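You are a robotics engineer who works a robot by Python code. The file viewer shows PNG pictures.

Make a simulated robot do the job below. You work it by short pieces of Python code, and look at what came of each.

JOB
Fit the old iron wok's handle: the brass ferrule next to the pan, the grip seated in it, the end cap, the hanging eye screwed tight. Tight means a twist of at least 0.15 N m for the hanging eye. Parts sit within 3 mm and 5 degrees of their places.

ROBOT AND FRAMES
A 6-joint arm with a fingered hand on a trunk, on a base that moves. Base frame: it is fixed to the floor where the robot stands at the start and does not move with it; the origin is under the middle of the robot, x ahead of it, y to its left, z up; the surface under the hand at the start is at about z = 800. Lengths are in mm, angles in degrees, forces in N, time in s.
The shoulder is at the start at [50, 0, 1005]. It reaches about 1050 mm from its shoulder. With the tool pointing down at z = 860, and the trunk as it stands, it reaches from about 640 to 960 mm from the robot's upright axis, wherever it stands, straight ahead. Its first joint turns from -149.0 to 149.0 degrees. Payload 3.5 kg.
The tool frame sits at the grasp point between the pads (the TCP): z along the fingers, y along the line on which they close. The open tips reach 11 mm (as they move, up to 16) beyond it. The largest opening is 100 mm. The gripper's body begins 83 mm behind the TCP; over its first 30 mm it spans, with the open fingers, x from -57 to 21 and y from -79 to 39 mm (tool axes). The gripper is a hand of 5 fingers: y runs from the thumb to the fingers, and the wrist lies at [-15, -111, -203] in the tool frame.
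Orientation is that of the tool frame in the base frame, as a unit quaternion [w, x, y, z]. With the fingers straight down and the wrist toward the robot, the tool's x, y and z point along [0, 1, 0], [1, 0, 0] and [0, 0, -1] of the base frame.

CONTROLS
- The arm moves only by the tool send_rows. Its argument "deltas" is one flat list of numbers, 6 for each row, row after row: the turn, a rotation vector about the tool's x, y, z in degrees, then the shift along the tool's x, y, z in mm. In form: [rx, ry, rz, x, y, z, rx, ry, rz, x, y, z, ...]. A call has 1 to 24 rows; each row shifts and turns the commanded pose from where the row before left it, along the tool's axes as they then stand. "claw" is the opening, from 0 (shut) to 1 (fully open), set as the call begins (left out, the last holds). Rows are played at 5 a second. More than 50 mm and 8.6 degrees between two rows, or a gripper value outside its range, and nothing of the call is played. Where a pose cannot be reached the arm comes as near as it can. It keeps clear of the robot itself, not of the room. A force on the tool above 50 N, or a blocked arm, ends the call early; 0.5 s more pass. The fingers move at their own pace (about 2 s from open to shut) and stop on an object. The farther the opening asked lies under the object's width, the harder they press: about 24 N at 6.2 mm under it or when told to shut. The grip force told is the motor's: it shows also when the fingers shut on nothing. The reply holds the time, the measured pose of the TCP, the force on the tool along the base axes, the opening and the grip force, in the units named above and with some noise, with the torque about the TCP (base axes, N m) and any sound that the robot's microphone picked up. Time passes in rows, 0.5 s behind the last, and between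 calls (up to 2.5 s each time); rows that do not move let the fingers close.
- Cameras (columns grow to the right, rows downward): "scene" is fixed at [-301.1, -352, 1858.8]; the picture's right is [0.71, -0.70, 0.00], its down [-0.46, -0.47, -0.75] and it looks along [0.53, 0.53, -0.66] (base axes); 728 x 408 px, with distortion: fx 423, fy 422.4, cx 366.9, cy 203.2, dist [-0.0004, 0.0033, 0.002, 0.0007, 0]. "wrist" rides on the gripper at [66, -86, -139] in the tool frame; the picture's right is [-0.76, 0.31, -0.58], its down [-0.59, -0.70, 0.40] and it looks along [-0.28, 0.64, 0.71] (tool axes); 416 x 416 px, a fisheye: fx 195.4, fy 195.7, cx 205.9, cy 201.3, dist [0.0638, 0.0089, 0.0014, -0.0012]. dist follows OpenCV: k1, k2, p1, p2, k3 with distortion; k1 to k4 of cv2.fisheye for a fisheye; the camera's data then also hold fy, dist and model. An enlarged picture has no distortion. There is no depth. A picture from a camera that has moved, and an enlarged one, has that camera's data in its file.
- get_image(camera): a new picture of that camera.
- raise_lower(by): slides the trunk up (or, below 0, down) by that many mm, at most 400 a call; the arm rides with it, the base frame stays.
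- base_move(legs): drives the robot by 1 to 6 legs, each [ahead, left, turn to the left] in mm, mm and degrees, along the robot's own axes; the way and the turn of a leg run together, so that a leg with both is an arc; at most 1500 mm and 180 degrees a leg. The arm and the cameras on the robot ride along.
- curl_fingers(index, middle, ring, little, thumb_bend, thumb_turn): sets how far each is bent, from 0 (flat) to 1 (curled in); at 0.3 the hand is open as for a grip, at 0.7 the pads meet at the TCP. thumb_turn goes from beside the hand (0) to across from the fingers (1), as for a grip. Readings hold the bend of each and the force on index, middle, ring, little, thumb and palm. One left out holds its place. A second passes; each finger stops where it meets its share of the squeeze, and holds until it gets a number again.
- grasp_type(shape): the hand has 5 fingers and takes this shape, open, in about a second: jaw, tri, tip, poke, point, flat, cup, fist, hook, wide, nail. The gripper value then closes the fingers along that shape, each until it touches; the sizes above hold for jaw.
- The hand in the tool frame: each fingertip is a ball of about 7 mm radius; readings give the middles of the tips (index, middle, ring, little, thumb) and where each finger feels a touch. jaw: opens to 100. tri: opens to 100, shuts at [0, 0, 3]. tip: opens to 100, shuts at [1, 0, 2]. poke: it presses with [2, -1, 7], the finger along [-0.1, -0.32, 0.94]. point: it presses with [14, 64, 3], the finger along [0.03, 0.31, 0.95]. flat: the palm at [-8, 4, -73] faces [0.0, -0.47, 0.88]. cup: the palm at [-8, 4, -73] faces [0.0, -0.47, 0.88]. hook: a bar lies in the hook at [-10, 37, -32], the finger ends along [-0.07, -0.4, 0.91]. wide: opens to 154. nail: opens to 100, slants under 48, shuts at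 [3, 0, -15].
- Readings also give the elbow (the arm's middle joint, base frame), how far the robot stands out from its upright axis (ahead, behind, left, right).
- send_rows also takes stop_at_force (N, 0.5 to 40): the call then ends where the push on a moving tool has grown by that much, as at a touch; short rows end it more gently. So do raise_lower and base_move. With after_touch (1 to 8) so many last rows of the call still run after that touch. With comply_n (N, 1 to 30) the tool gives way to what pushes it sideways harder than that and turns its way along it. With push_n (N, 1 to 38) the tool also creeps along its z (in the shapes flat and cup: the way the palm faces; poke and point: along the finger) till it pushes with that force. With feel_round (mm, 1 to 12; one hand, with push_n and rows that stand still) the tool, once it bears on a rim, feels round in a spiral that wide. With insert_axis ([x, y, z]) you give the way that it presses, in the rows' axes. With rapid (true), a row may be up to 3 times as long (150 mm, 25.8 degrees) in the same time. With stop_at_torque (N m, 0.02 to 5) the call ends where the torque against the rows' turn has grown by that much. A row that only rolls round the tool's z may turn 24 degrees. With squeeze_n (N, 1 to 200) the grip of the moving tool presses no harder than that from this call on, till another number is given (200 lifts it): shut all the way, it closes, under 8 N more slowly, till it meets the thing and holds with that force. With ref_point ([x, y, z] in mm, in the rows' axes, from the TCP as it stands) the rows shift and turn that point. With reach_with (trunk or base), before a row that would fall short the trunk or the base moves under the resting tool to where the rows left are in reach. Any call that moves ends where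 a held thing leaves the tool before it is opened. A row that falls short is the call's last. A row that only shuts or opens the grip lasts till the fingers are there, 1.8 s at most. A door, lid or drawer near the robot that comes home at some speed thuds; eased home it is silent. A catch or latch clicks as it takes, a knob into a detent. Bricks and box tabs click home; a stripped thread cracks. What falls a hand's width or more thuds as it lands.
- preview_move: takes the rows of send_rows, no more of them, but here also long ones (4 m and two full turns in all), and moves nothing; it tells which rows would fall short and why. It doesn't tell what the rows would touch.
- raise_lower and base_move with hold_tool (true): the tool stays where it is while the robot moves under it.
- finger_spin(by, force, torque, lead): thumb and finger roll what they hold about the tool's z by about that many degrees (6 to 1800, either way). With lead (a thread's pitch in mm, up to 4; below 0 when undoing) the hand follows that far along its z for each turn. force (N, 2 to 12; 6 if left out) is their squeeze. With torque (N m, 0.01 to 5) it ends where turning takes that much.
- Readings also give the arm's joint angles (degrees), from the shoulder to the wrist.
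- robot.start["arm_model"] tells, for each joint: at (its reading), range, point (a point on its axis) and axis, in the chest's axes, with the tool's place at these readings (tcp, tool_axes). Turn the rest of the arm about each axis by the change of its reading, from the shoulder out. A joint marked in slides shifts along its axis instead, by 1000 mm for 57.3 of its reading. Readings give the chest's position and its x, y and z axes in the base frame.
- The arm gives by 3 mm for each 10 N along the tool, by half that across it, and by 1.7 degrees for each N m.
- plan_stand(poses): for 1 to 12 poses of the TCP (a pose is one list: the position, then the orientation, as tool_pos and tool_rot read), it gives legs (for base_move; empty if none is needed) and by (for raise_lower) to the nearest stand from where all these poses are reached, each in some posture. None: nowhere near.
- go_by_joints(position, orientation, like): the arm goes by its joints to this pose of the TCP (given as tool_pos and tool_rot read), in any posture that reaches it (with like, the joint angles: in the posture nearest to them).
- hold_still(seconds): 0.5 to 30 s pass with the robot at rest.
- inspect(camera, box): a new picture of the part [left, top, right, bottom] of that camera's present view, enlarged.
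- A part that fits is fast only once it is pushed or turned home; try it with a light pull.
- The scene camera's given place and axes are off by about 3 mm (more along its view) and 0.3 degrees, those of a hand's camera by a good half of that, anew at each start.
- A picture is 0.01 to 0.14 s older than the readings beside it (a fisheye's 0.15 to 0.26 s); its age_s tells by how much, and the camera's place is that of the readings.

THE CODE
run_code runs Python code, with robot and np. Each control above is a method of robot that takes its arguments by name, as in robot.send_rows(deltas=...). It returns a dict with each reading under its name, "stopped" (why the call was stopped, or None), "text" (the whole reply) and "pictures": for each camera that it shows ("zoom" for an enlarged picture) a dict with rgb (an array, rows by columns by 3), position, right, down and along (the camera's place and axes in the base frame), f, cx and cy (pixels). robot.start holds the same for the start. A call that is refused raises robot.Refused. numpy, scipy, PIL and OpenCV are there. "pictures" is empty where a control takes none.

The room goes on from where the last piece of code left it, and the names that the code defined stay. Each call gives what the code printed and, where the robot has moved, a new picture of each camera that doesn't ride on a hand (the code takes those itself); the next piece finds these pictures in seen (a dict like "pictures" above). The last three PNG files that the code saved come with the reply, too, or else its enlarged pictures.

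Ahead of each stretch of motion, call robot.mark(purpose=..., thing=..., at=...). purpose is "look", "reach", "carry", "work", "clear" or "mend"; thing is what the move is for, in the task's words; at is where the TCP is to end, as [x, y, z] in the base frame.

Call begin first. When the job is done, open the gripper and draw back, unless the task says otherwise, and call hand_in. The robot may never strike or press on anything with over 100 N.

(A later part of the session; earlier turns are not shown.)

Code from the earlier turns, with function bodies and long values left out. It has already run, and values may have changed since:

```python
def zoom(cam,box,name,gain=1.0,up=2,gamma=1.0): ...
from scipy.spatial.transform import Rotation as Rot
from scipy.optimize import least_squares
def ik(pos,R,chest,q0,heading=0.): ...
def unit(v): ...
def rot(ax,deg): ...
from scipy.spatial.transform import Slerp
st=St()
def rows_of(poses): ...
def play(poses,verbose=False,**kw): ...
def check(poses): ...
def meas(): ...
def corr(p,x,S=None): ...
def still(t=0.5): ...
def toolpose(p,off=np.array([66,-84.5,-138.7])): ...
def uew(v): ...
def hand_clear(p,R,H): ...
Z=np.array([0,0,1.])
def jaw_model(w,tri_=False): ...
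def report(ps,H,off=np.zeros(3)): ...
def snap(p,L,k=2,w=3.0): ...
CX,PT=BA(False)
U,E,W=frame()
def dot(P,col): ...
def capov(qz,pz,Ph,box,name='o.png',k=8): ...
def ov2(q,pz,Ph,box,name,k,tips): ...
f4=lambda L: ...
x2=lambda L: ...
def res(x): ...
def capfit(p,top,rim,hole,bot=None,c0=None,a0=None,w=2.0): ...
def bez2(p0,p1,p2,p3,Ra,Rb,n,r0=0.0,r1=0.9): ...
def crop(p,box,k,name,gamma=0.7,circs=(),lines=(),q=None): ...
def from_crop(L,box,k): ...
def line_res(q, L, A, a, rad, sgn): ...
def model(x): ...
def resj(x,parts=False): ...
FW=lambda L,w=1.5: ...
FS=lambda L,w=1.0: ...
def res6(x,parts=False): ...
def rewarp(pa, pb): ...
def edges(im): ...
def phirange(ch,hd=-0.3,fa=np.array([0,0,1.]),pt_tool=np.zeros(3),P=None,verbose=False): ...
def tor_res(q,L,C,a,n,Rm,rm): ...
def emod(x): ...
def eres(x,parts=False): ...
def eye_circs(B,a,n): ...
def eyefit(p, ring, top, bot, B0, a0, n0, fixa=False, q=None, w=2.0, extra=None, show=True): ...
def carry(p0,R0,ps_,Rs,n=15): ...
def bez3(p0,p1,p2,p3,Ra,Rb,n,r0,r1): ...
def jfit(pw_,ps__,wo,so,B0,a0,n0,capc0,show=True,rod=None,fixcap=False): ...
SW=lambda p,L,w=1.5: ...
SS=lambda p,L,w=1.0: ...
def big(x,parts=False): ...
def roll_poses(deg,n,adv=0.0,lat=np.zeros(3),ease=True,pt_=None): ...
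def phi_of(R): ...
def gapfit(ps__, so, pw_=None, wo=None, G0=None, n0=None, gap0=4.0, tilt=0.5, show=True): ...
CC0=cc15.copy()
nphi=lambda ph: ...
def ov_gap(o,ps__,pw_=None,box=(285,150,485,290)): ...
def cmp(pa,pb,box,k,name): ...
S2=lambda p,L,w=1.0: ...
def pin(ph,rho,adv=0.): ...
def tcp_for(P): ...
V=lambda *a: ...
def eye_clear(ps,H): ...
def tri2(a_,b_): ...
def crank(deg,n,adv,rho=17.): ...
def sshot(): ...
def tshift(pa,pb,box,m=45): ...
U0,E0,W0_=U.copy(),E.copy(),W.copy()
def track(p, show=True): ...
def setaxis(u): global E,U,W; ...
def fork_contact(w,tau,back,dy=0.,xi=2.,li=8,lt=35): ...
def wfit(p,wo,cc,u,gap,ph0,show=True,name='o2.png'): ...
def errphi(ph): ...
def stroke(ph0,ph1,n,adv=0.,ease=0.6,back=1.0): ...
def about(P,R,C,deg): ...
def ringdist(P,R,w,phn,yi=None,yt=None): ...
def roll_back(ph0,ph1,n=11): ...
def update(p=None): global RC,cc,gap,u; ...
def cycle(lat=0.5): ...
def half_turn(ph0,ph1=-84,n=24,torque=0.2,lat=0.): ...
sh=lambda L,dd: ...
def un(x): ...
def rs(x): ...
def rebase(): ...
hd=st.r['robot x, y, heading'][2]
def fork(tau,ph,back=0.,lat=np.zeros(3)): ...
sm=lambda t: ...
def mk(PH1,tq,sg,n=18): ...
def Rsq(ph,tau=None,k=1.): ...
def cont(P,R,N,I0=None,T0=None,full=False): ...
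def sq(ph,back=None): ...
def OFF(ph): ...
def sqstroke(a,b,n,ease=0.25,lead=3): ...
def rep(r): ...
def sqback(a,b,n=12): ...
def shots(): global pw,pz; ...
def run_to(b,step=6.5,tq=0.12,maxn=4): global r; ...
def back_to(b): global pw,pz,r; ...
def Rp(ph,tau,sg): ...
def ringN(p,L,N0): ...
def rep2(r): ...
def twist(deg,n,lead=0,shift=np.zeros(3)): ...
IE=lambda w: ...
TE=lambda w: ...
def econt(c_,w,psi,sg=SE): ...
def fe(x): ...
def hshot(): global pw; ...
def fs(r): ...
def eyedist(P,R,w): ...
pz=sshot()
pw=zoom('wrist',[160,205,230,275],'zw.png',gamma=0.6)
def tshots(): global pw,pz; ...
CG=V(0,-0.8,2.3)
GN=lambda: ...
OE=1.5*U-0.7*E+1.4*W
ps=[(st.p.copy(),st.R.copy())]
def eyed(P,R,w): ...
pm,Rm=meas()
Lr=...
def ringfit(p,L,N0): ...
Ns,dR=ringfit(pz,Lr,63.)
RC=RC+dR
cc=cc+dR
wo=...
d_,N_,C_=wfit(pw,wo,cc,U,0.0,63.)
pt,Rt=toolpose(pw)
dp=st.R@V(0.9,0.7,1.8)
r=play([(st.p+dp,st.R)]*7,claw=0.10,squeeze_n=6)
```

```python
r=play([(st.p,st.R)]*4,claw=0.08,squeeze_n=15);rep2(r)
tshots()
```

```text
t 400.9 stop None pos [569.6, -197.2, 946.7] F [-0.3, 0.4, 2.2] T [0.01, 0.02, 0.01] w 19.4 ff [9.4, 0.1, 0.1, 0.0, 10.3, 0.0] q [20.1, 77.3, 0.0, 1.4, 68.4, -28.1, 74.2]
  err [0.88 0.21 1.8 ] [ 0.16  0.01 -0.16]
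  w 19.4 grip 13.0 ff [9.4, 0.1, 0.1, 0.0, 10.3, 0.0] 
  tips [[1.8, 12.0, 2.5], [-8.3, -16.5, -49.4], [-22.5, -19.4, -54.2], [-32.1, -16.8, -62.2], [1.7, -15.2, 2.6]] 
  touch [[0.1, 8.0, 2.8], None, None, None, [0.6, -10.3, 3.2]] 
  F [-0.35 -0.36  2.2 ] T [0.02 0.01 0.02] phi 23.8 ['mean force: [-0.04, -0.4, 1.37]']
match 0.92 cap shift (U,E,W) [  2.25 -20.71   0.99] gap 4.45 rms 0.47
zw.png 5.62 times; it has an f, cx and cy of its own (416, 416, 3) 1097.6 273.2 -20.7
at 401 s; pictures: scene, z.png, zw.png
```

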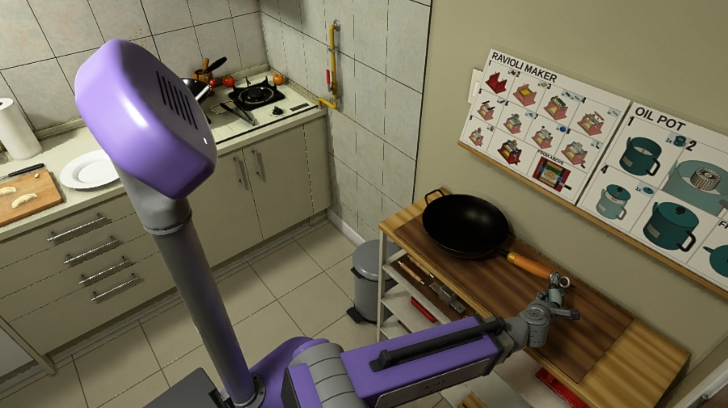

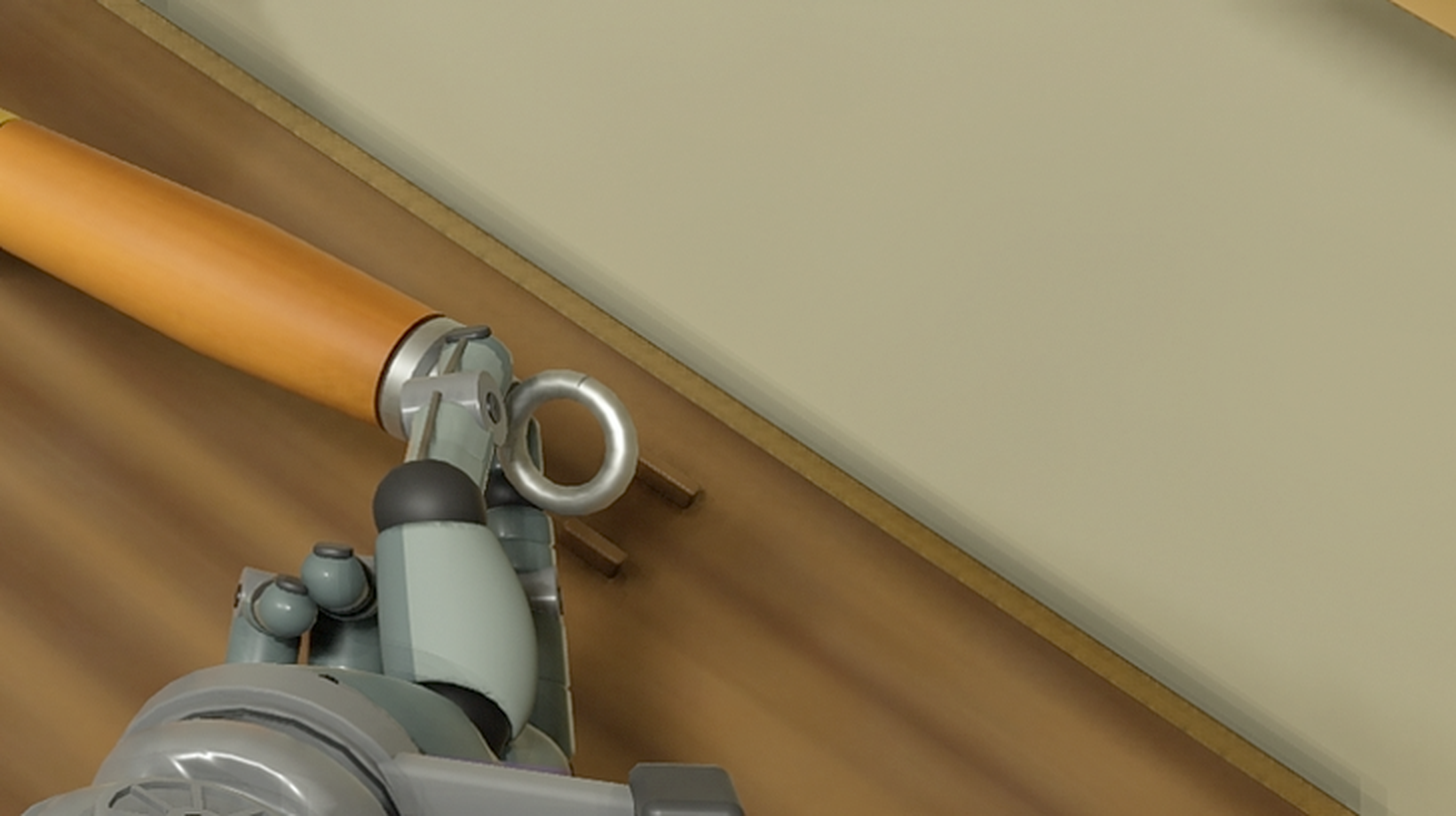

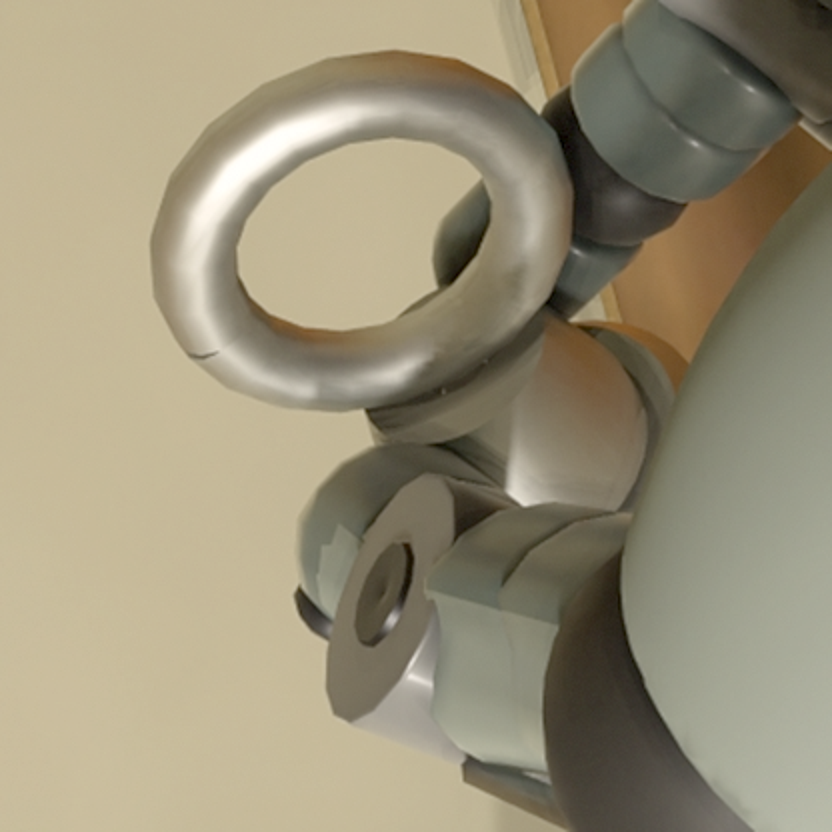

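```python
CR=V(0.3,-1.2,3.0)
ps=twist(24,8,lead=1,shift=0.8*W)
r=play(ps,claw=0.06,squeeze_n=200,stop_at_torque=0.2);rep2(r)
tshots()
```

```text
t 404.8 stop None pos [568.3, -197.4, 946.6] F [-0.4, 0.6, 1.8] T [0.09, -0.19, 0.04] w 11.3 ff [21.6, 0.0, 0.1, 0.0, 22.1, 0.0] q [16.7, 86.7, 0.0, 2.1, 22.1, -44.0, 126.9]
  err [ 0.21 -0.67 -0.04] [ 0.13 -0.37 -0.31]
  w 11.3 grip 20.7 ff [21.6, 0.0, 0.1, 0.0, 22.1, 0.0] 
  tips [[1.8, 12.0, 2.5], [-8.3, -16.5, -49.4], [-22.5, -19.4, -54.2], [-32.1, -16.8, -62.2], [1.0, -13.3, 3.1]] 
  touch [[1.6, 9.2, 1.1], None, None, None, [-0.7, -8.5, 3.4]] 
  F [-0.05 -0.49  1.88] T [-0.18  0.12 -0.02] phi 0.1 []
match 0.77 cap shift (U,E,W) [  3.03 -20.95   1.24] gap 6.95 rms 1.26
zw.png 5.62 times; it has an f, cx and cy of its own (416, 416, 3) 1097.6 273.2 -20.7
at 405 s; pictures: scene, z.png, zw.png
```

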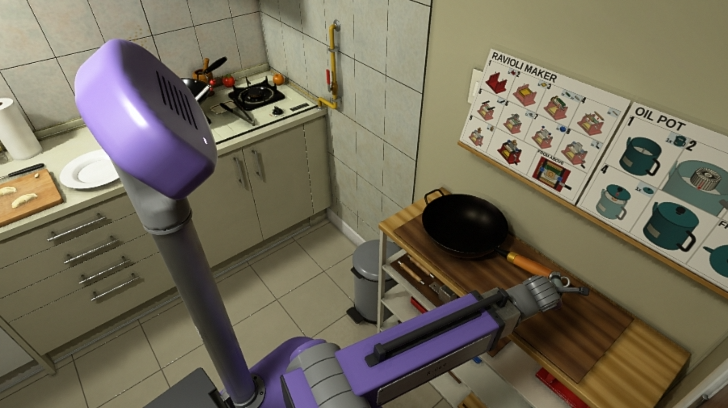

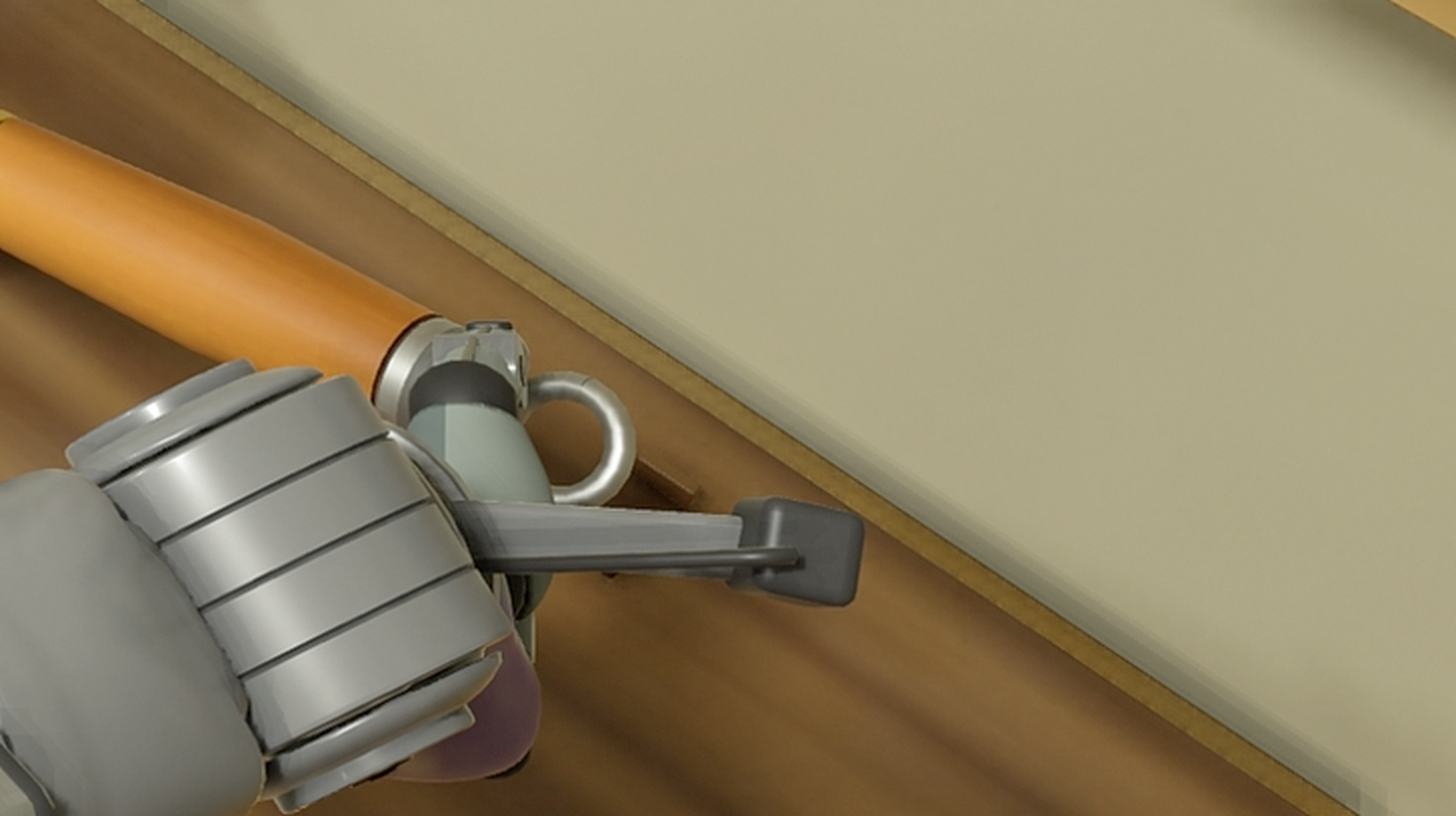

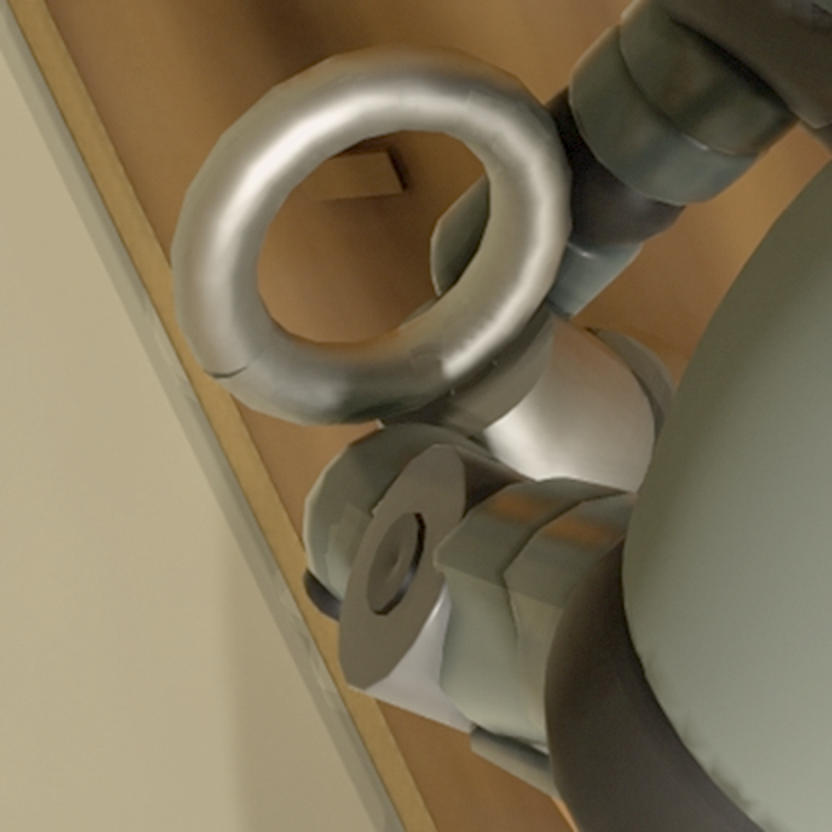

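```python
def wring(L,N0):
    q0_=corr(pw,CX);Ls=snap(pw,L,w=2.5)
    def rs(x):
        q=dict(q0_);q['position']=q0_['position']+x[:3];return np.r_[tor_res(q,Ls,RC,-U,nphi(x[3]),13,3.2),x[:3]/4]
    f=least_squares(rs,np.r_[0.1,0.1,0.1,N0],loss='soft_l1',jac='3-point',diff_step=1e-2);pt,Rt=toolpose(pw)
    print('N %.1f'%f.x[3],'hand phi %.1f'%phi_of(Rt),'rms %.2f'%np.sqrt(np.mean(f.fun**2)),'nut in tool',(Rt.T@(RC+20*U-pt-f.x[:3])).round(1));return f.x[3],Ls
L=[(390,47),(330,57),(270,87),(215,140),(182,205),(172,275),(185,340),(220,388),(270,416),(330,425),(460,53),(515,78),(410,130),(360,143),(305,178),(268,225),(258,280),(278,322),(325,342),(375,337),(460,140),(487,175),(570,215),(555,280)]
N1,L1=wring(L,50.)
print(r['text'])
```

```text
N 48.6 hand phi 0.1 rms 0.98 nut in tool [-0.5  1.6  4.7]
time: 404.8
tool_pos: [568.3, -197.4, 946.6]
tool_rot: [-0.468, 0.664, -0.358, 0.459]
wrist_force: [-0.4, 0.6, 1.8]
torque: [0.09, -0.19, 0.04]
grip_width: 11.3
finger_force: 20.7
shape: tip
bend: [0.66, 1.0, 1.0, 1.0, 0.65, 1.0]
finger forces: [21.6, 0.0, 0.1, 0.0, 22.1, 0.0]
fingertips: [[1.8, 12.0, 2.5], [-8.3, -16.5, -49.4], [-22.5, -19.4, -54.2], [-32.1, -16.8, -62.2], [1.0, -13.3, 3.1]]
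touch: [[1.6, 9.2, 1.1], -, -, -, [-0.7, -8.5, 3.4]]
joint angles: [16.7, 86.7, 0.0, 2.1, 22.1, -44.0, 126.9]
elbow: [282.2, -178.7, 1079.5]
joints allow a turn about the tool's z of: [100.0, -40.0]
trunk travel left (down, up): [-602.0, 108.0]
robot x, y, heading: [-163.3, -59.0, -0.2]
stands out: [752.0, 341.0, 310.0, 310.0]
chest position: [-165.0, -60.4, 1106.5]
chest axes: [[1.0, -0.0034, -0.0005], [0.0034, 1.0, -0.0003], [0.0005, 0.0003, 1.0]]
at 405 s; pictures: none, as the robot has not moved
```

```python
CR=V(0.3,-0.3,3.0)
ps=twist(21,7,lead=0)
ps=[(P+0.8*W*min(1,(i+1)/3),R) for i,(P,R) in enumerate(ps)]
check(ps);report(ps,jaw_model(20,True))
pw1=pw
r=play(ps,stop_at_torque=0.1);rep2(r)
tshots()
```

```text
7 rows; qmin [ 13.99  87.84   0.     2.33   8.68 -67.35 130.61] qmax [ 16.19  92.94   0.     4.9   18.95 -47.6  145.74] ok True
        ['wok', 'handle', 'mat', 'wall', 'ledge', 'eye', 'side']
 fingers [184.   8.  93. 182. 162.  88. 292.] [6 0 0 0 6 0 0]
   thumb [201.  10. 144. 178. 113.  80. 301.] [0 6 6 6 6 0 0]
    body [202.  72.  98. 248. 152.  73. 290.] [6 0 0 0 6 0 0]
   wrist [265. 140. 196. 266. 153.  47. 264.] [0 6 0 6 6 0 0]
     cam [320. 171. 243. 238. 124.  78. 236.] [0 6 0 6 6 0 0]
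t 406.8 stop None pos [568.4, -195.7, 948.4] F [0.1, 1.1, -2.2] T [0.13, -0.2, -0.04] w 10.9 ff [21.8, 0.0, 0.0, 0.1, 19.4, 0.0] q [14.1, 92.9, 0.0, 4.8, 9.0, -66.9, 145.6]
  err [0.15 0.49 0.03] [ 0.12 -0.35 -0.06]
  w 10.9 grip 20.5 ff [21.8, 0.0, 0.0, 0.1, 19.4, 0.0] 
  tips [[1.0, 13.5, 3.1], [-8.3, -16.5, -49.4], [-22.5, -19.4, -54.2], [-32.1, -16.8, -62.2], [2.9, -12.7, 2.6]] 
  touch [[3.2, 11.5, -2.7], None, None, None, [1.9, -7.5, 3.0]] 
  F [ 1.73 -0.07 -1.75] T [-0.16  0.16 -0.09] phi -20.8 []
match 0.44 cap shift (U,E,W) [11.4  24.11  3.96] gap -1.00 rms 0.56
zw.png 5.62 times; it has an f, cx and cy of its own (416, 416, 3) 1097.6 273.2 -20.7
at 407 s; pictures: scene, z.png, zw.png
```

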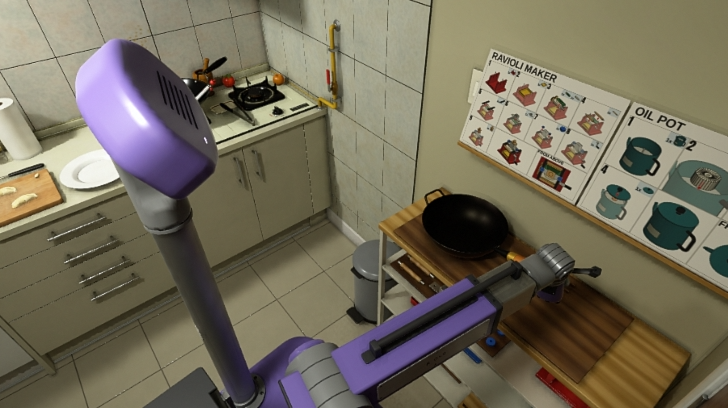

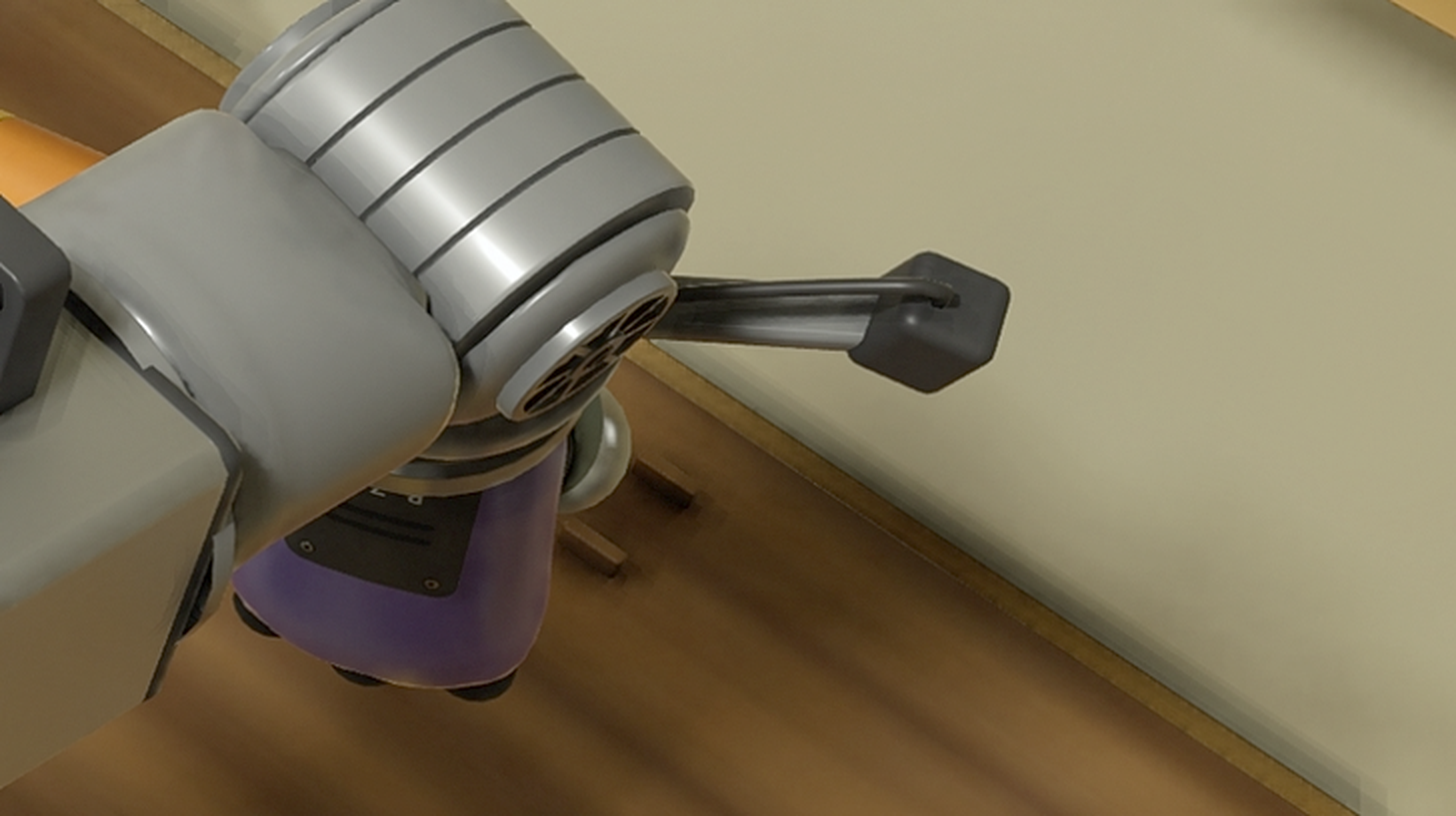

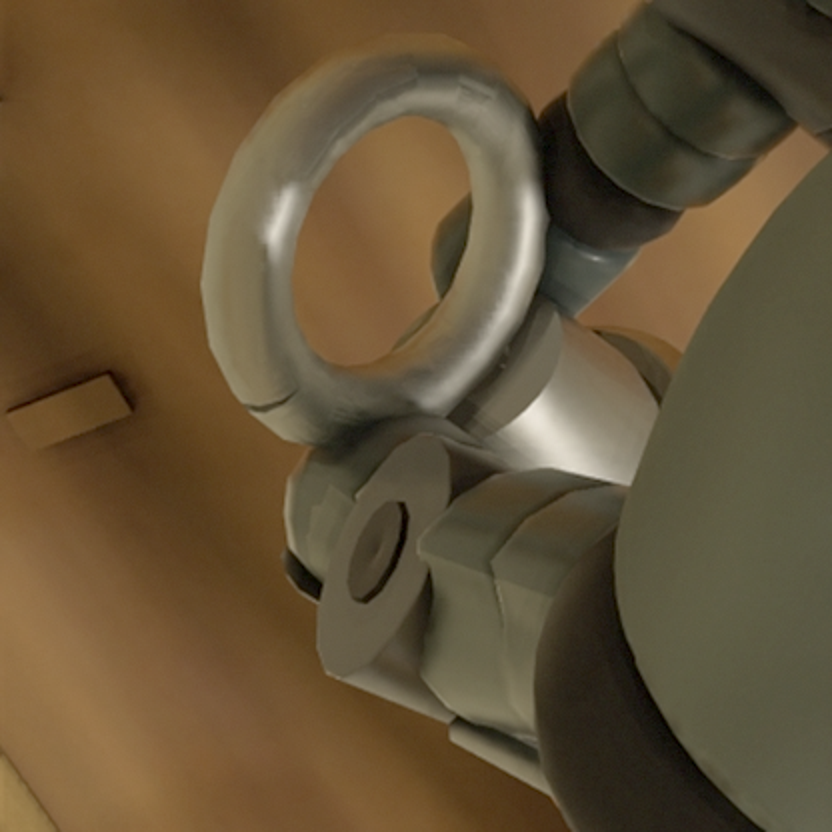

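```python
L=[(420,34),(365,45),(310,72),(262,118),(225,180),(204,255),(203,310),(218,370),(248,410),(285,440),(485,62),(522,100),(410,115),(365,133),(325,175),(298,230),(290,285),(300,335),(330,363),(375,361),(445,126),(466,160),(546,230),(535,290)]
N2,L2=wring(L,46.)
Ts=[]
for k in range(2):
    r=still(0.5);Ts.append(uew(r['torque']));print(Ts[-1].round(3),uew(r['wrist_force']).round(1),r['finger forces'],r['touch'])
```

```text
N 47.9 hand phi -20.8 rms 1.59 nut in tool [-1.2  1.7  4.6]
[-0.12  0.2  -0.1 ] [ 1.8  0.1 -1.6] [21.9, 0.1, 0.0, 0.0, 18.8, 0.0] [[3.7, 11.5, -2.5], None, None, None, [1.6, -7.7, 2.8]]
[-0.16  0.16 -0.14] [ 2.3  0.4 -1.8] [22.3, 0.1, 0.0, 0.0, 19.5, 0.0] [[3.5, 12.0, -3.2], None, None, None, [0.7, -7.9, 2.8]]
at 408 s; pictures: scene
```

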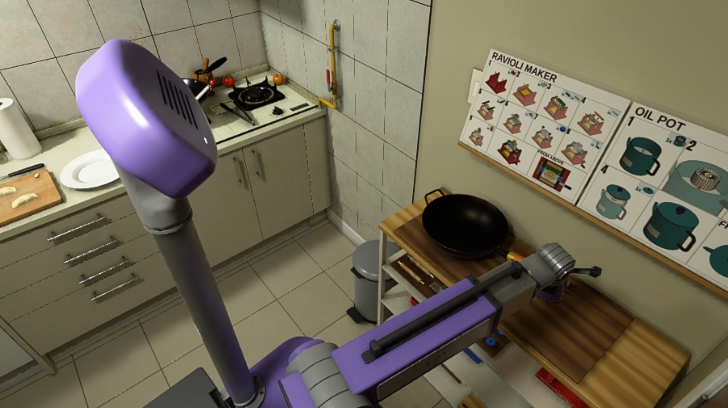

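```python
phn=48.
rebase()
Gw=st.p+st.R@V(-0.8,0.9,3.5)+0.5*U      # grip point on the rod, in the frame of the readings
print('Gw vs model',uew(Gw-(RC+20.5*U-OE)).round(1))
q0=np.array(st.r['joint angles']);ch0=np.array(st.r['chest position'])
for sg in (80,85,90):
    q=q0.copy();out=[]
    for ph in (0,-5,-10,-20,-30,-40,-50):
        R=Rp(ph,0,sg);P=Gw-R@CG;q,e=ik(P,R,ch0,q,hd);H=hand_clear(P,R,jaw_model(30,True));m=np.min([H[k] for k in H],0)
        out.append('%d: J4 %.1f J5 %.0f J6 %.0f led %.0f wok %.0f'%(ph,q[3],q[4],q[5],m[4],m[0]))
    print(sg,' | '.join(out))
print(eyed(Gw-Rp(-8,0,88)@CG,Rp(-8,0,88),14),eyed(Gw-Rp(-40,0,88)@CG,Rp(-40,0,88),14))
```

```text
Gw vs model [1.6 0.4 0.8]
80 0: J4 0.9 J5 -4 J6 -32 led 140 wok 166 | -5: J4 1.4 J5 -6 J6 -39 led 137 wok 166 | -10: J4 2.1 J5 -7 J6 -46 led 133 wok 166 | -20: J4 3.7 J5 -9 J6 -59 led 120 wok 165 | -30: J4 5.6 J5 -10 J6 -71 led 108 wok 165 | -40: J4 7.7 J5 -10 J6 -83 led 97 wok 165 | -50: J4 10.0 J5 -10 J6 -93 led 71 wok 165
85 0: J4 0.9 J5 -14 J6 -31 led 141 wok 162 | -5: J4 1.4 J5 -15 J6 -38 led 138 wok 162 | -10: J4 2.0 J5 -15 J6 -45 led 134 wok 162 | -20: J4 3.6 J5 -15 J6 -58 led 121 wok 161 | -30: J4 5.6 J5 -15 J6 -71 led 109 wok 161 | -40: J4 7.7 J5 -14 J6 -82 led 98 wok 161 | -50: J4 10.0 J5 -14 J6 -93 led 71 wok 161
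90 0: J4 1.0 J5 -25 J6 -31 led 141 wok 158 | -5: J4 1.5 J5 -24 J6 -39 led 138 wok 158 | -10: J4 2.1 J5 -22 J6 -45 led 135 wok 158 | -20: J4 3.7 J5 -21 J6 -58 led 122 wok 157 | -30: J4 5.6 J5 -20 J6 -71 led 110 wok 157 | -40: J4 7.8 J5 -19 J6 -82 led 99 wok 157 | -50: J4 10.1 J5 -18 J6 -93 led 69 wok 157
[-1.7, -1.0, 12.9] [-1.8, -0.9, 13.4]
at 408 s; pictures: none, as the robot has not moved
```

```python
RG=Rp(-4,0,90);g0=st.R.T@(Gw-st.p);sl=Slerp([0,1],Rot.from_matrix([st.R,RG]));n=8
CG=V(0.2,-0.8,2.9)
ps=[(st.p.copy(),st.R.copy())]*2
for s in np.arange(1,n+1)/n:
    t=0.3*s+0.7*sm(s);R=sl(t).as_matrix();ps.append((Gw-R@(g0+(CG-g0)*t),R))
check(ps);print([eyed(P,R,28) for P,R in ps[2:]])
tx=robot.preview_move(deltas=rows_of(ps))['text'].split('\n')[0];print(tx)
if tx.startswith('every'):
    robot.mark(purpose='work',thing='hanging eye (regrip its nut square to the rod for the last twist)',at=[float(x) for x in ps[-1][0]])
    r=play(ps,claw=0.32);fs(r)
    r=still(0.5);pm,Rm=meas();print('nut in tool by reading',(Rm.T@(Gw-pm)).round(2),'T0',uew(r['torque']).round(3))
    tshots()
```

```text
10 rows; qmin [  5.59  84.62   0.     1.36 -23.84 -67.38 145.78] qmax [ 13.96  92.98   0.     4.89   8.67 -37.12 187.71] ok False
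[[3.6, 7.7, 19.4], [3.8, 7.5, 19.3], [3.9, 7.2, 18.1], [4.1, 6.8, 16.8], [4.4, 6.5, 15.5], [4.6, 6.1, 14.3], [4.8, 5.8, 13.4], [4.9, 5.5, 12.7]]
would fall short: row 9 (row 9: joint 6 at its end (1 is at the shoulder); short by 2.0 mm and 3.0 degrees; another posture of the arm reaches the last pose; with reach_with the robot looks for a place from which the rows are in reach)
at 408 s; pictures: scene
```

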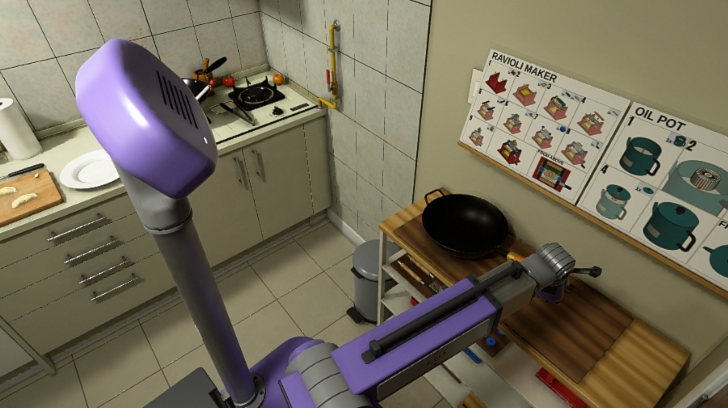

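```python
for d_c in ((0,0,0),(0,0,-60),(0,0,60),(0,60,0),(0,120,0),(-40,120,0)):
  for sg in (78,84,90):
    q=q0.copy();out=[]
    for ph in (-20,-10,0,10,-10,-20,-30,-40,-50):
        R=Rp(ph,0,sg);P=Gw-R@CG;q,e=ik(P,R,ch0+np.array(d_c),q,hd)
        out.append('%d: %.1f/%.0f/%.0f'%(ph,q[3],q[5],q[6]))
    print(d_c,sg,' | '.join([out[3],out[2]]+out[4:]))
```

```text
(0, 0, 0) 78 10: 0.3/-20/144 | 0: 0.9/-33/157 | -10: 2.1/-47/163 | -20: 3.7/-60/167 | -30: 5.6/-72/169 | -40: 7.8/-83/171 | -50: 10.0/-93/173
(0, 0, 0) 84 10: 0.3/-17/168 | 0: 0.9/-31/173 | -10: 2.0/-45/175 | -20: 3.6/-59/176 | -30: 5.5/-71/177 | -40: 7.7/-82/178 | -50: 10.0/-93/178
(0, 0, 0) 90 10: 0.4/-17/196 | 0: 1.0/-31/189 | -10: 2.1/-45/186 | -20: 3.7/-59/185 | -30: 5.6/-71/184 | -40: 7.8/-82/184 | -50: 10.1/-93/184
(0, 0, -60) 78 10: -0.0/-27/147 | 0: 0.8/-40/157 | -10: 2.2/-53/163 | -20: 4.0/-66/166 | -30: 6.0/-77/168 | -40: 8.2/-88/170 | -50: 10.5/-99/172
(0, 0, -60) 84 10: -0.2/-24/166 | 0: 0.7/-38/170 | -10: 2.1/-52/173 | -20: 3.8/-65/174 | -30: 5.9/-77/175 | -40: 8.1/-88/176 | -50: 10.5/-98/177
(0, 0, -60) 90 10: -0.1/-23/187 | 0: 0.8/-38/184 | -10: 2.1/-52/183 | -20: 3.9/-64/183 | -30: 5.9/-76/182 | -40: 8.2/-87/182 | -50: 10.5/-98/182
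(0, 0, 60) 78 10: 1.1/-13/138 | 0: 1.5/-26/157 | -10: 2.4/-40/164 | -20: 3.8/-53/168 | -30: 5.6/-66/170 | -40: 7.6/-77/172 | -50: 9.8/-88/174
(0, 0, 60) 84 10: 1.1/-10/174 | 0: 1.4/-25/176 | -10: 2.3/-39/177 | -20: 3.7/-52/178 | -30: 5.5/-65/178 | -40: 7.6/-77/179 | -50: 9.8/-88/180
(0, 0, 60) 90 10: 1.2/-12/214 | 0: 1.6/-26/196 | -10: 2.5/-39/190 | -20: 3.9/-53/188 | -30: 5.7/-65/186 | -40: 7.7/-77/186 | -50: 9.9/-88/185
(0, 60, 0) 78 10: 1.3/-22/127 | 0: 1.8/-34/145 | -10: 2.9/-46/154 | -20: 4.4/-59/160 | -30: 6.3/-71/163 | -40: 8.4/-82/166 | -50: 10.6/-93/168
(0, 60, 0) 84 10: 1.0/-17/145 | 0: 1.6/-31/160 | -10: 2.6/-44/166 | -20: 4.2/-57/169 | -30: 6.1/-70/171 | -40: 8.2/-81/172 | -50: 10.5/-92/173
(0, 60, 0) 90 10: 1.0/-15/173 | 0: 1.5/-29/176 | -10: 2.6/-43/178 | -20: 4.1/-57/178 | -30: 6.0/-69/178 | -40: 8.2/-80/179 | -50: 10.4/-91/179
(0, 120, 0) 78 10: 2.6/-26/114 | 0: 3.0/-35/135 | -10: 4.0/-47/146 | -20: 5.4/-59/153 | -30: 7.2/-70/157 | -40: 9.3/-81/161 | -50: 11.5/-92/163
(0, 120, 0) 84 10: 2.2/-20/127 | 0: 2.7/-31/148 | -10: 3.7/-44/157 | -20: 5.1/-56/162 | -30: 6.9/-68/165 | -40: 9.0/-80/167 | -50: 11.3/-91/168
(0, 120, 0) 90 10: 2.0/-15/148 | 0: 2.5/-28/163 | -10: 3.5/-42/169 | -20: 5.0/-55/171 | -30: 6.8/-67/173 | -40: 8.9/-79/173 | -50: 11.1/-90/174
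(-40, 120, 0) 78 10: 4.6/-25/118 | 0: 5.1/-35/138 | -10: 6.1/-47/148 | -20: 7.6/-59/154 | -30: 9.4/-70/159 | -40: 11.5/-81/162 | -50: 13.7/-92/164
(-40, 120, 0) 84 10: 4.3/-20/132 | 0: 4.8/-31/151 | -10: 5.8/-44/159 | -20: 7.3/-57/163 | -30: 9.1/-68/166 | -40: 11.2/-80/168 | -50: 13.5/-90/169
(-40, 120, 0) 90 10: 4.2/-16/154 | 0: 4.7/-29/166 | -10: 5.7/-42/170 | -20: 7.2/-55/172 | -30: 9.0/-67/174 | -40: 11.1/-79/174 | -50: 13.3/-90/175
at 408 s; pictures: none, as the robot has not moved
```

```python
for sg,tau in ((79,0),(79,-3),(78,-6),(76,-7)):
    q=q0.copy();out=[]
    for ph in (-20,-10,2,-10,-20,-30,-40):
        R=Rp(ph,tau,sg);P=Gw-R@CG;q,e=ik(P,R,ch0,q,hd);out.append('%d: %.1f/%.0f/%.0f'%(ph,q[3],q[5],q[6]))
    print(sg,tau,' | '.join(out[2:]),(Rp(0,tau,sg).T@U).round(2))
```

```text
79 0 2: 0.8/-30/158 | -10: 2.1/-46/165 | -20: 3.7/-59/168 | -30: 5.6/-71/170 | -40: 7.7/-83/172 [-0.98 -0.    0.19]
79 -3 2: 0.7/-30/160 | -10: 2.1/-46/165 | -20: 3.7/-59/168 | -30: 5.6/-72/169 | -40: 7.8/-83/171 [-0.98 -0.05  0.19]
78 -6 2: 0.8/-30/160 | -10: 2.1/-47/164 | -20: 3.7/-60/166 | -30: 5.7/-72/167 | -40: 7.9/-84/168 [-0.97 -0.1   0.21]
76 -7 2: 0.8/-31/155 | -10: 2.2/-48/160 | -20: 3.8/-61/163 | -30: 5.8/-73/164 | -40: 7.9/-84/166 [-0.96 -0.12  0.24]
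at 408 s; pictures: none, as the robot has not moved
```

```python
Gw=Gw-0.5*U
RG=Rp(2,-5,78);g0=st.R.T@(Gw-st.p);sl=Slerp([0,1],Rot.from_matrix([st.R,RG]));n=7
ps=[(st.p.copy(),st.R.copy())]*2
for s in np.arange(1,n+1)/n:
    t=0.3*s+0.7*sm(s);R=sl(t).as_matrix();ps.append((Gw-R@(g0+(CG-g0)*t),R))
check(ps);print([eyed(P,R,28) for P,R in ps[2:]])
tx=robot.preview_move(deltas=rows_of(ps))['text'].split('\n')[0];print(tx)
if tx.startswith('every'):
    robot.mark(purpose='work',thing='hanging eye (regrip its nut nearly square to the rod for the last twist)',at=[float(x) for x in ps[-1][0]])
    r=play(ps,claw=0.32);fs(r);T0=[uew(r['torque'])]
    r=still(0.5);pm,Rm=meas();T0.append(uew(r['torque']));print('nut in tool by reading',(Rm.T@(Gw-pm)).round(2),'T0',np.round(T0,3))
    tshots()
```

```text
9 rows; qmin [  9.98  83.59   0.     0.76  -6.45 -67.38 145.78] qmax [ 13.96  92.98   0.     4.89   8.67 -30.17 159.08] ok True
[[3.7, 7.7, 19.4], [3.9, 7.3, 19.3], [4.2, 6.8, 18.9], [4.6, 6.2, 18.1], [4.9, 5.5, 17.3], [5.2, 5.0, 16.8], [5.3, 4.7, 16.5]]
every row is in reach
t 411.5 stop None pos [566.6, -197.3, 944.3] F [-0.3, -0.5, 0.4] T [-0.04, 0.03, -0.01] w 28.6 ff [0.0, 0.0, 0.0, 0.0, 0.0, 0.0] q [10.3, 83.6, 0.0, 0.8, -5.7, -29.9, 158.2]
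  err [-1.42 -2.62 -1.17] [ 0.08 -0.18  0.09]
tip w 28.6 grip 0.1 [0.55, 0.91, 0.94, 0.96, 0.57, 1.0] [[0.5, 23.6, 4.1], [-9.2, -11.9, -31.8], [0.2, -24.1, 2.8]] d 47.7 37.9
nut in tool by reading [-1.58 -2.88  4.39] T0 [[ 0.03 -0.04 -0.  ]
 [ 0.    0.    0.  ]]
match 0.61 cap shift (U,E,W) [12.41 -5.84  4.29] gap -0.85 rms 0.70
zw.png 5.62 times; it has an f, cx and cy of its own (416, 416, 3) 1097.6 273.2 -20.7
at 412 s; pictures: scene, z.png, zw.png
```

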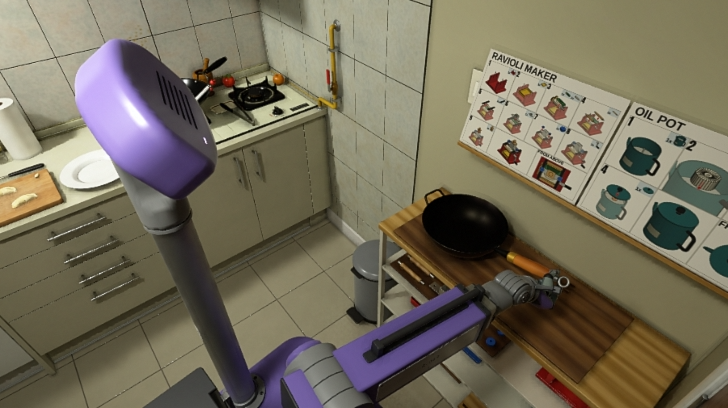

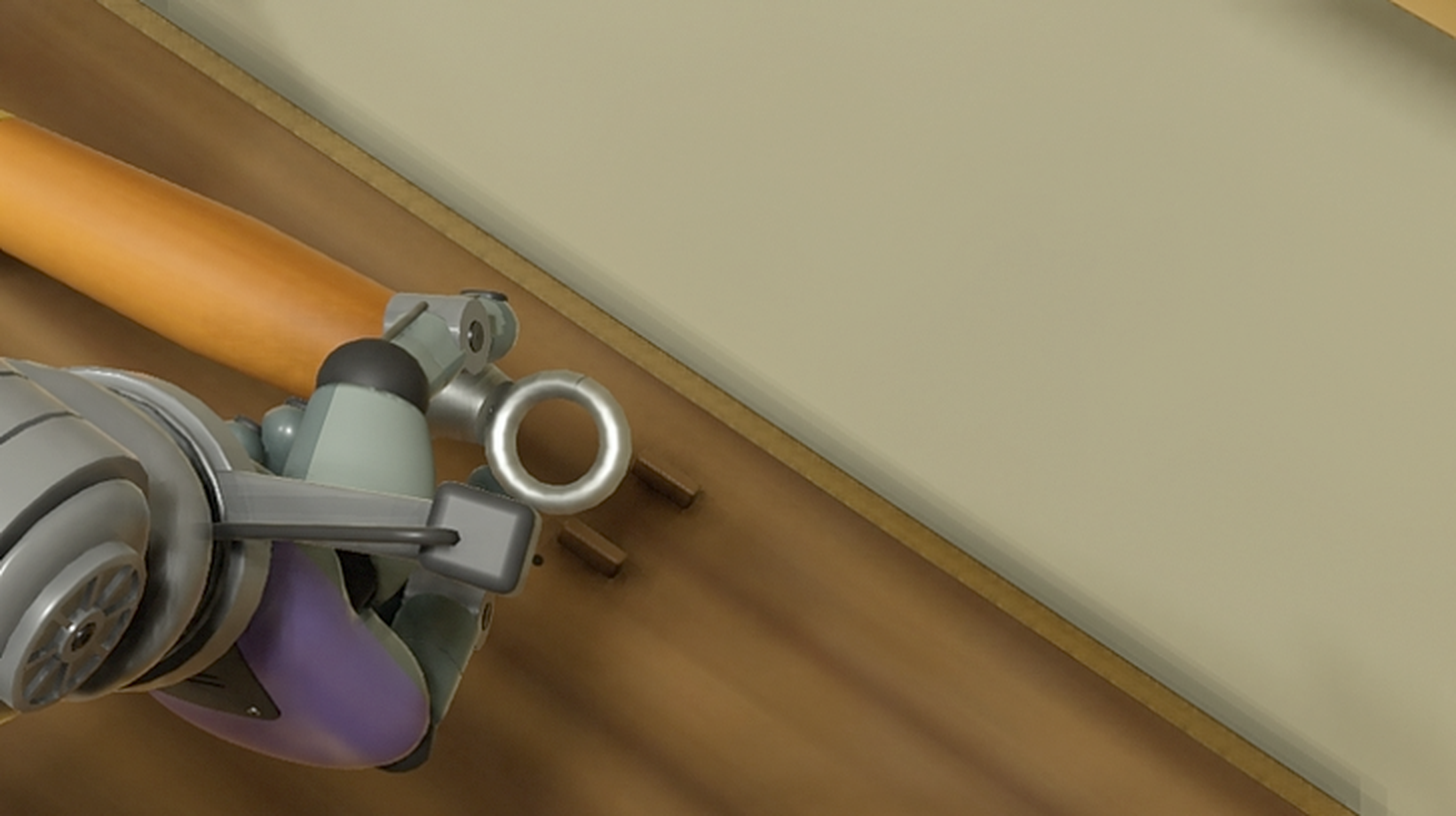

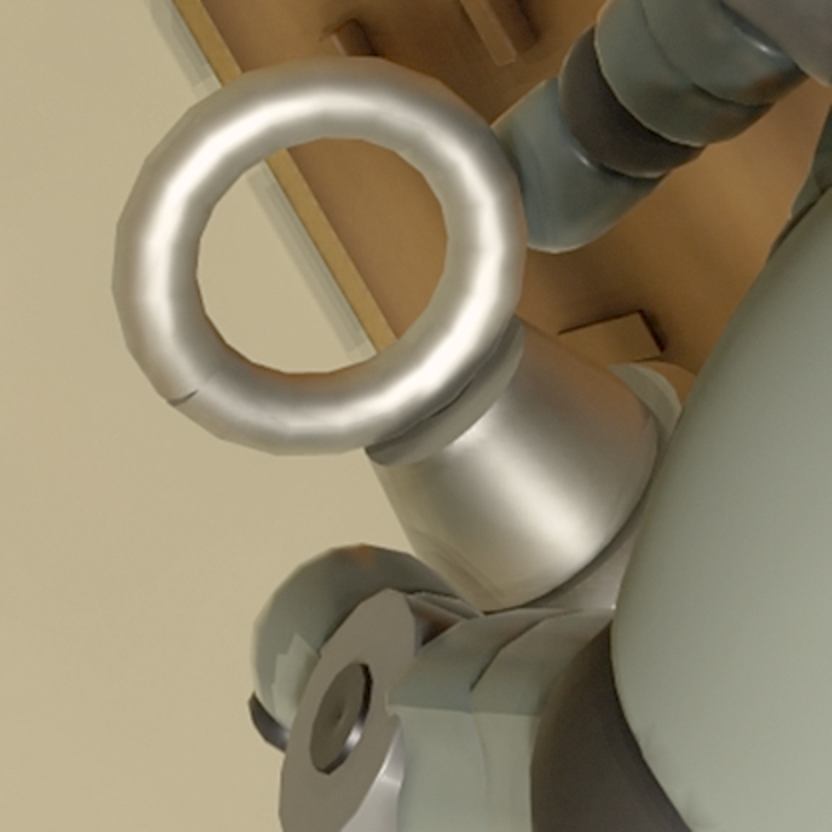

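```python
wo={'ring':snap(pw,[(350,56),(290,61),(230,82),(175,122),(135,180),(114,250),(118,325),(145,380),(190,420),(250,448),(310,455),(410,70),(465,103),(330,137),(280,150),(235,180),(203,230),(197,285),(220,340),(265,367),(320,373),(385,148),(428,180),(446,235),(435,295),(526,260)],w=2.5),
    'top':snap(pw,[(375,462),(410,462),(455,440),(495,403),(520,360)],w=2.5),
    'bot':snap(pw,[(510,606),(555,587),(600,552),(635,505),(656,455),(652,420)],w=2.5)}
d_,N_,C_=wfit(pw,wo,cc,U,0.0,48.)
pt,Rt=toolpose(pw);gt=Rt.T@(C_+20*U-(st.p+d_));print('nut in tool: wrist',gt.round(2))
print('ring only:');wring([(x,y) for x,y in wo['ring']],48.)
Lr=[(560,370),(523,380),(498,403),(486,440),(493,478),(520,503),(560,514),(597,505),(622,480),(632,443),(622,405),(597,380),(560,398),(533,408),(516,440),(526,472),(558,485),(587,473),(601,443),(590,412)]
_=ringfit(pz,Lr,48.)
```

```text
rms 0.70 ring normal phi 49.3 real-cmd [-0.91 -1.44 -0.33] ring centre in tool [18.99 -0.07 -0.6 ]
nut in tool: wrist [-0.49 -1.79  3.57]
ring only:
N 50.0 hand phi 2.0 rms 0.47 nut in tool [-0.9 -0.8  5.1]
ring normal 48.8 shift [ 1.01 -0.68] rms 0.93
at 412 s; pictures: o2.png
```

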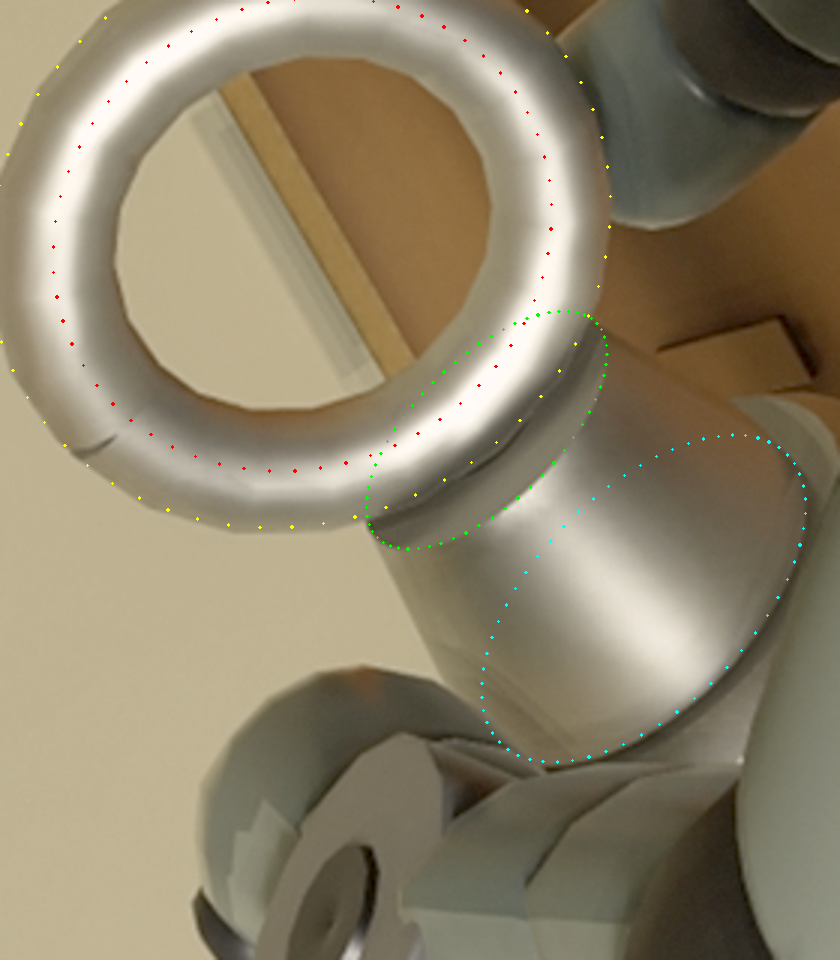

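```python
phn=49.
dp=st.R@V(-1.0,-0.9,0.5)
robot.mark(purpose='work',thing='hanging eye (pinch its nut and screw it tight)',at=[float(x) for x in st.p+dp])
r=play([(st.p+dp,st.R)]*6,claw=0.08,squeeze_n=12);rep2(r)
pw=zoom('wrist',[160,205,230,275],'zw.png',gamma=0.6)
```

```text
t 413.7 stop None pos [566.7, -195.6, 945.8] F [-0.3, -1.0, 1.7] T [0.07, -0.03, 0.03] w 20.8 ff [4.7, 0.1, 0.0, 0.0, 5.5, 0.0] q [10.2, 83.7, 0.0, 0.8, -5.9, -30.0, 158.5]
  err [-1.78 -2.22 -0.08] [ 0.15 -0.22  0.15]
  w 20.8 grip 5.8 ff [4.7, 0.1, 0.0, 0.0, 5.5, 0.0] 
  tips [[1.2, 13.0, 3.2], [-8.3, -15.1, -42.1], [-23.7, -19.4, -49.2], [-31.1, -19.2, -58.1], [1.3, -14.2, 2.9]] 
  touch [[-0.3, 8.9, 1.1], None, None, None, [-1.2, -9.9, 2.2]] 
  F [-1.51 -0.14  1.3 ] T [-0.03  0.07  0.02] phi 2.2 ['mean force: [0.1, 0.11, 0.93]']
zw.png 5.62 times; it has an f, cx and cy of its own (416, 416, 3) 1097.6 273.2 -20.7
at 414 s; pictures: scene, zw.png
```

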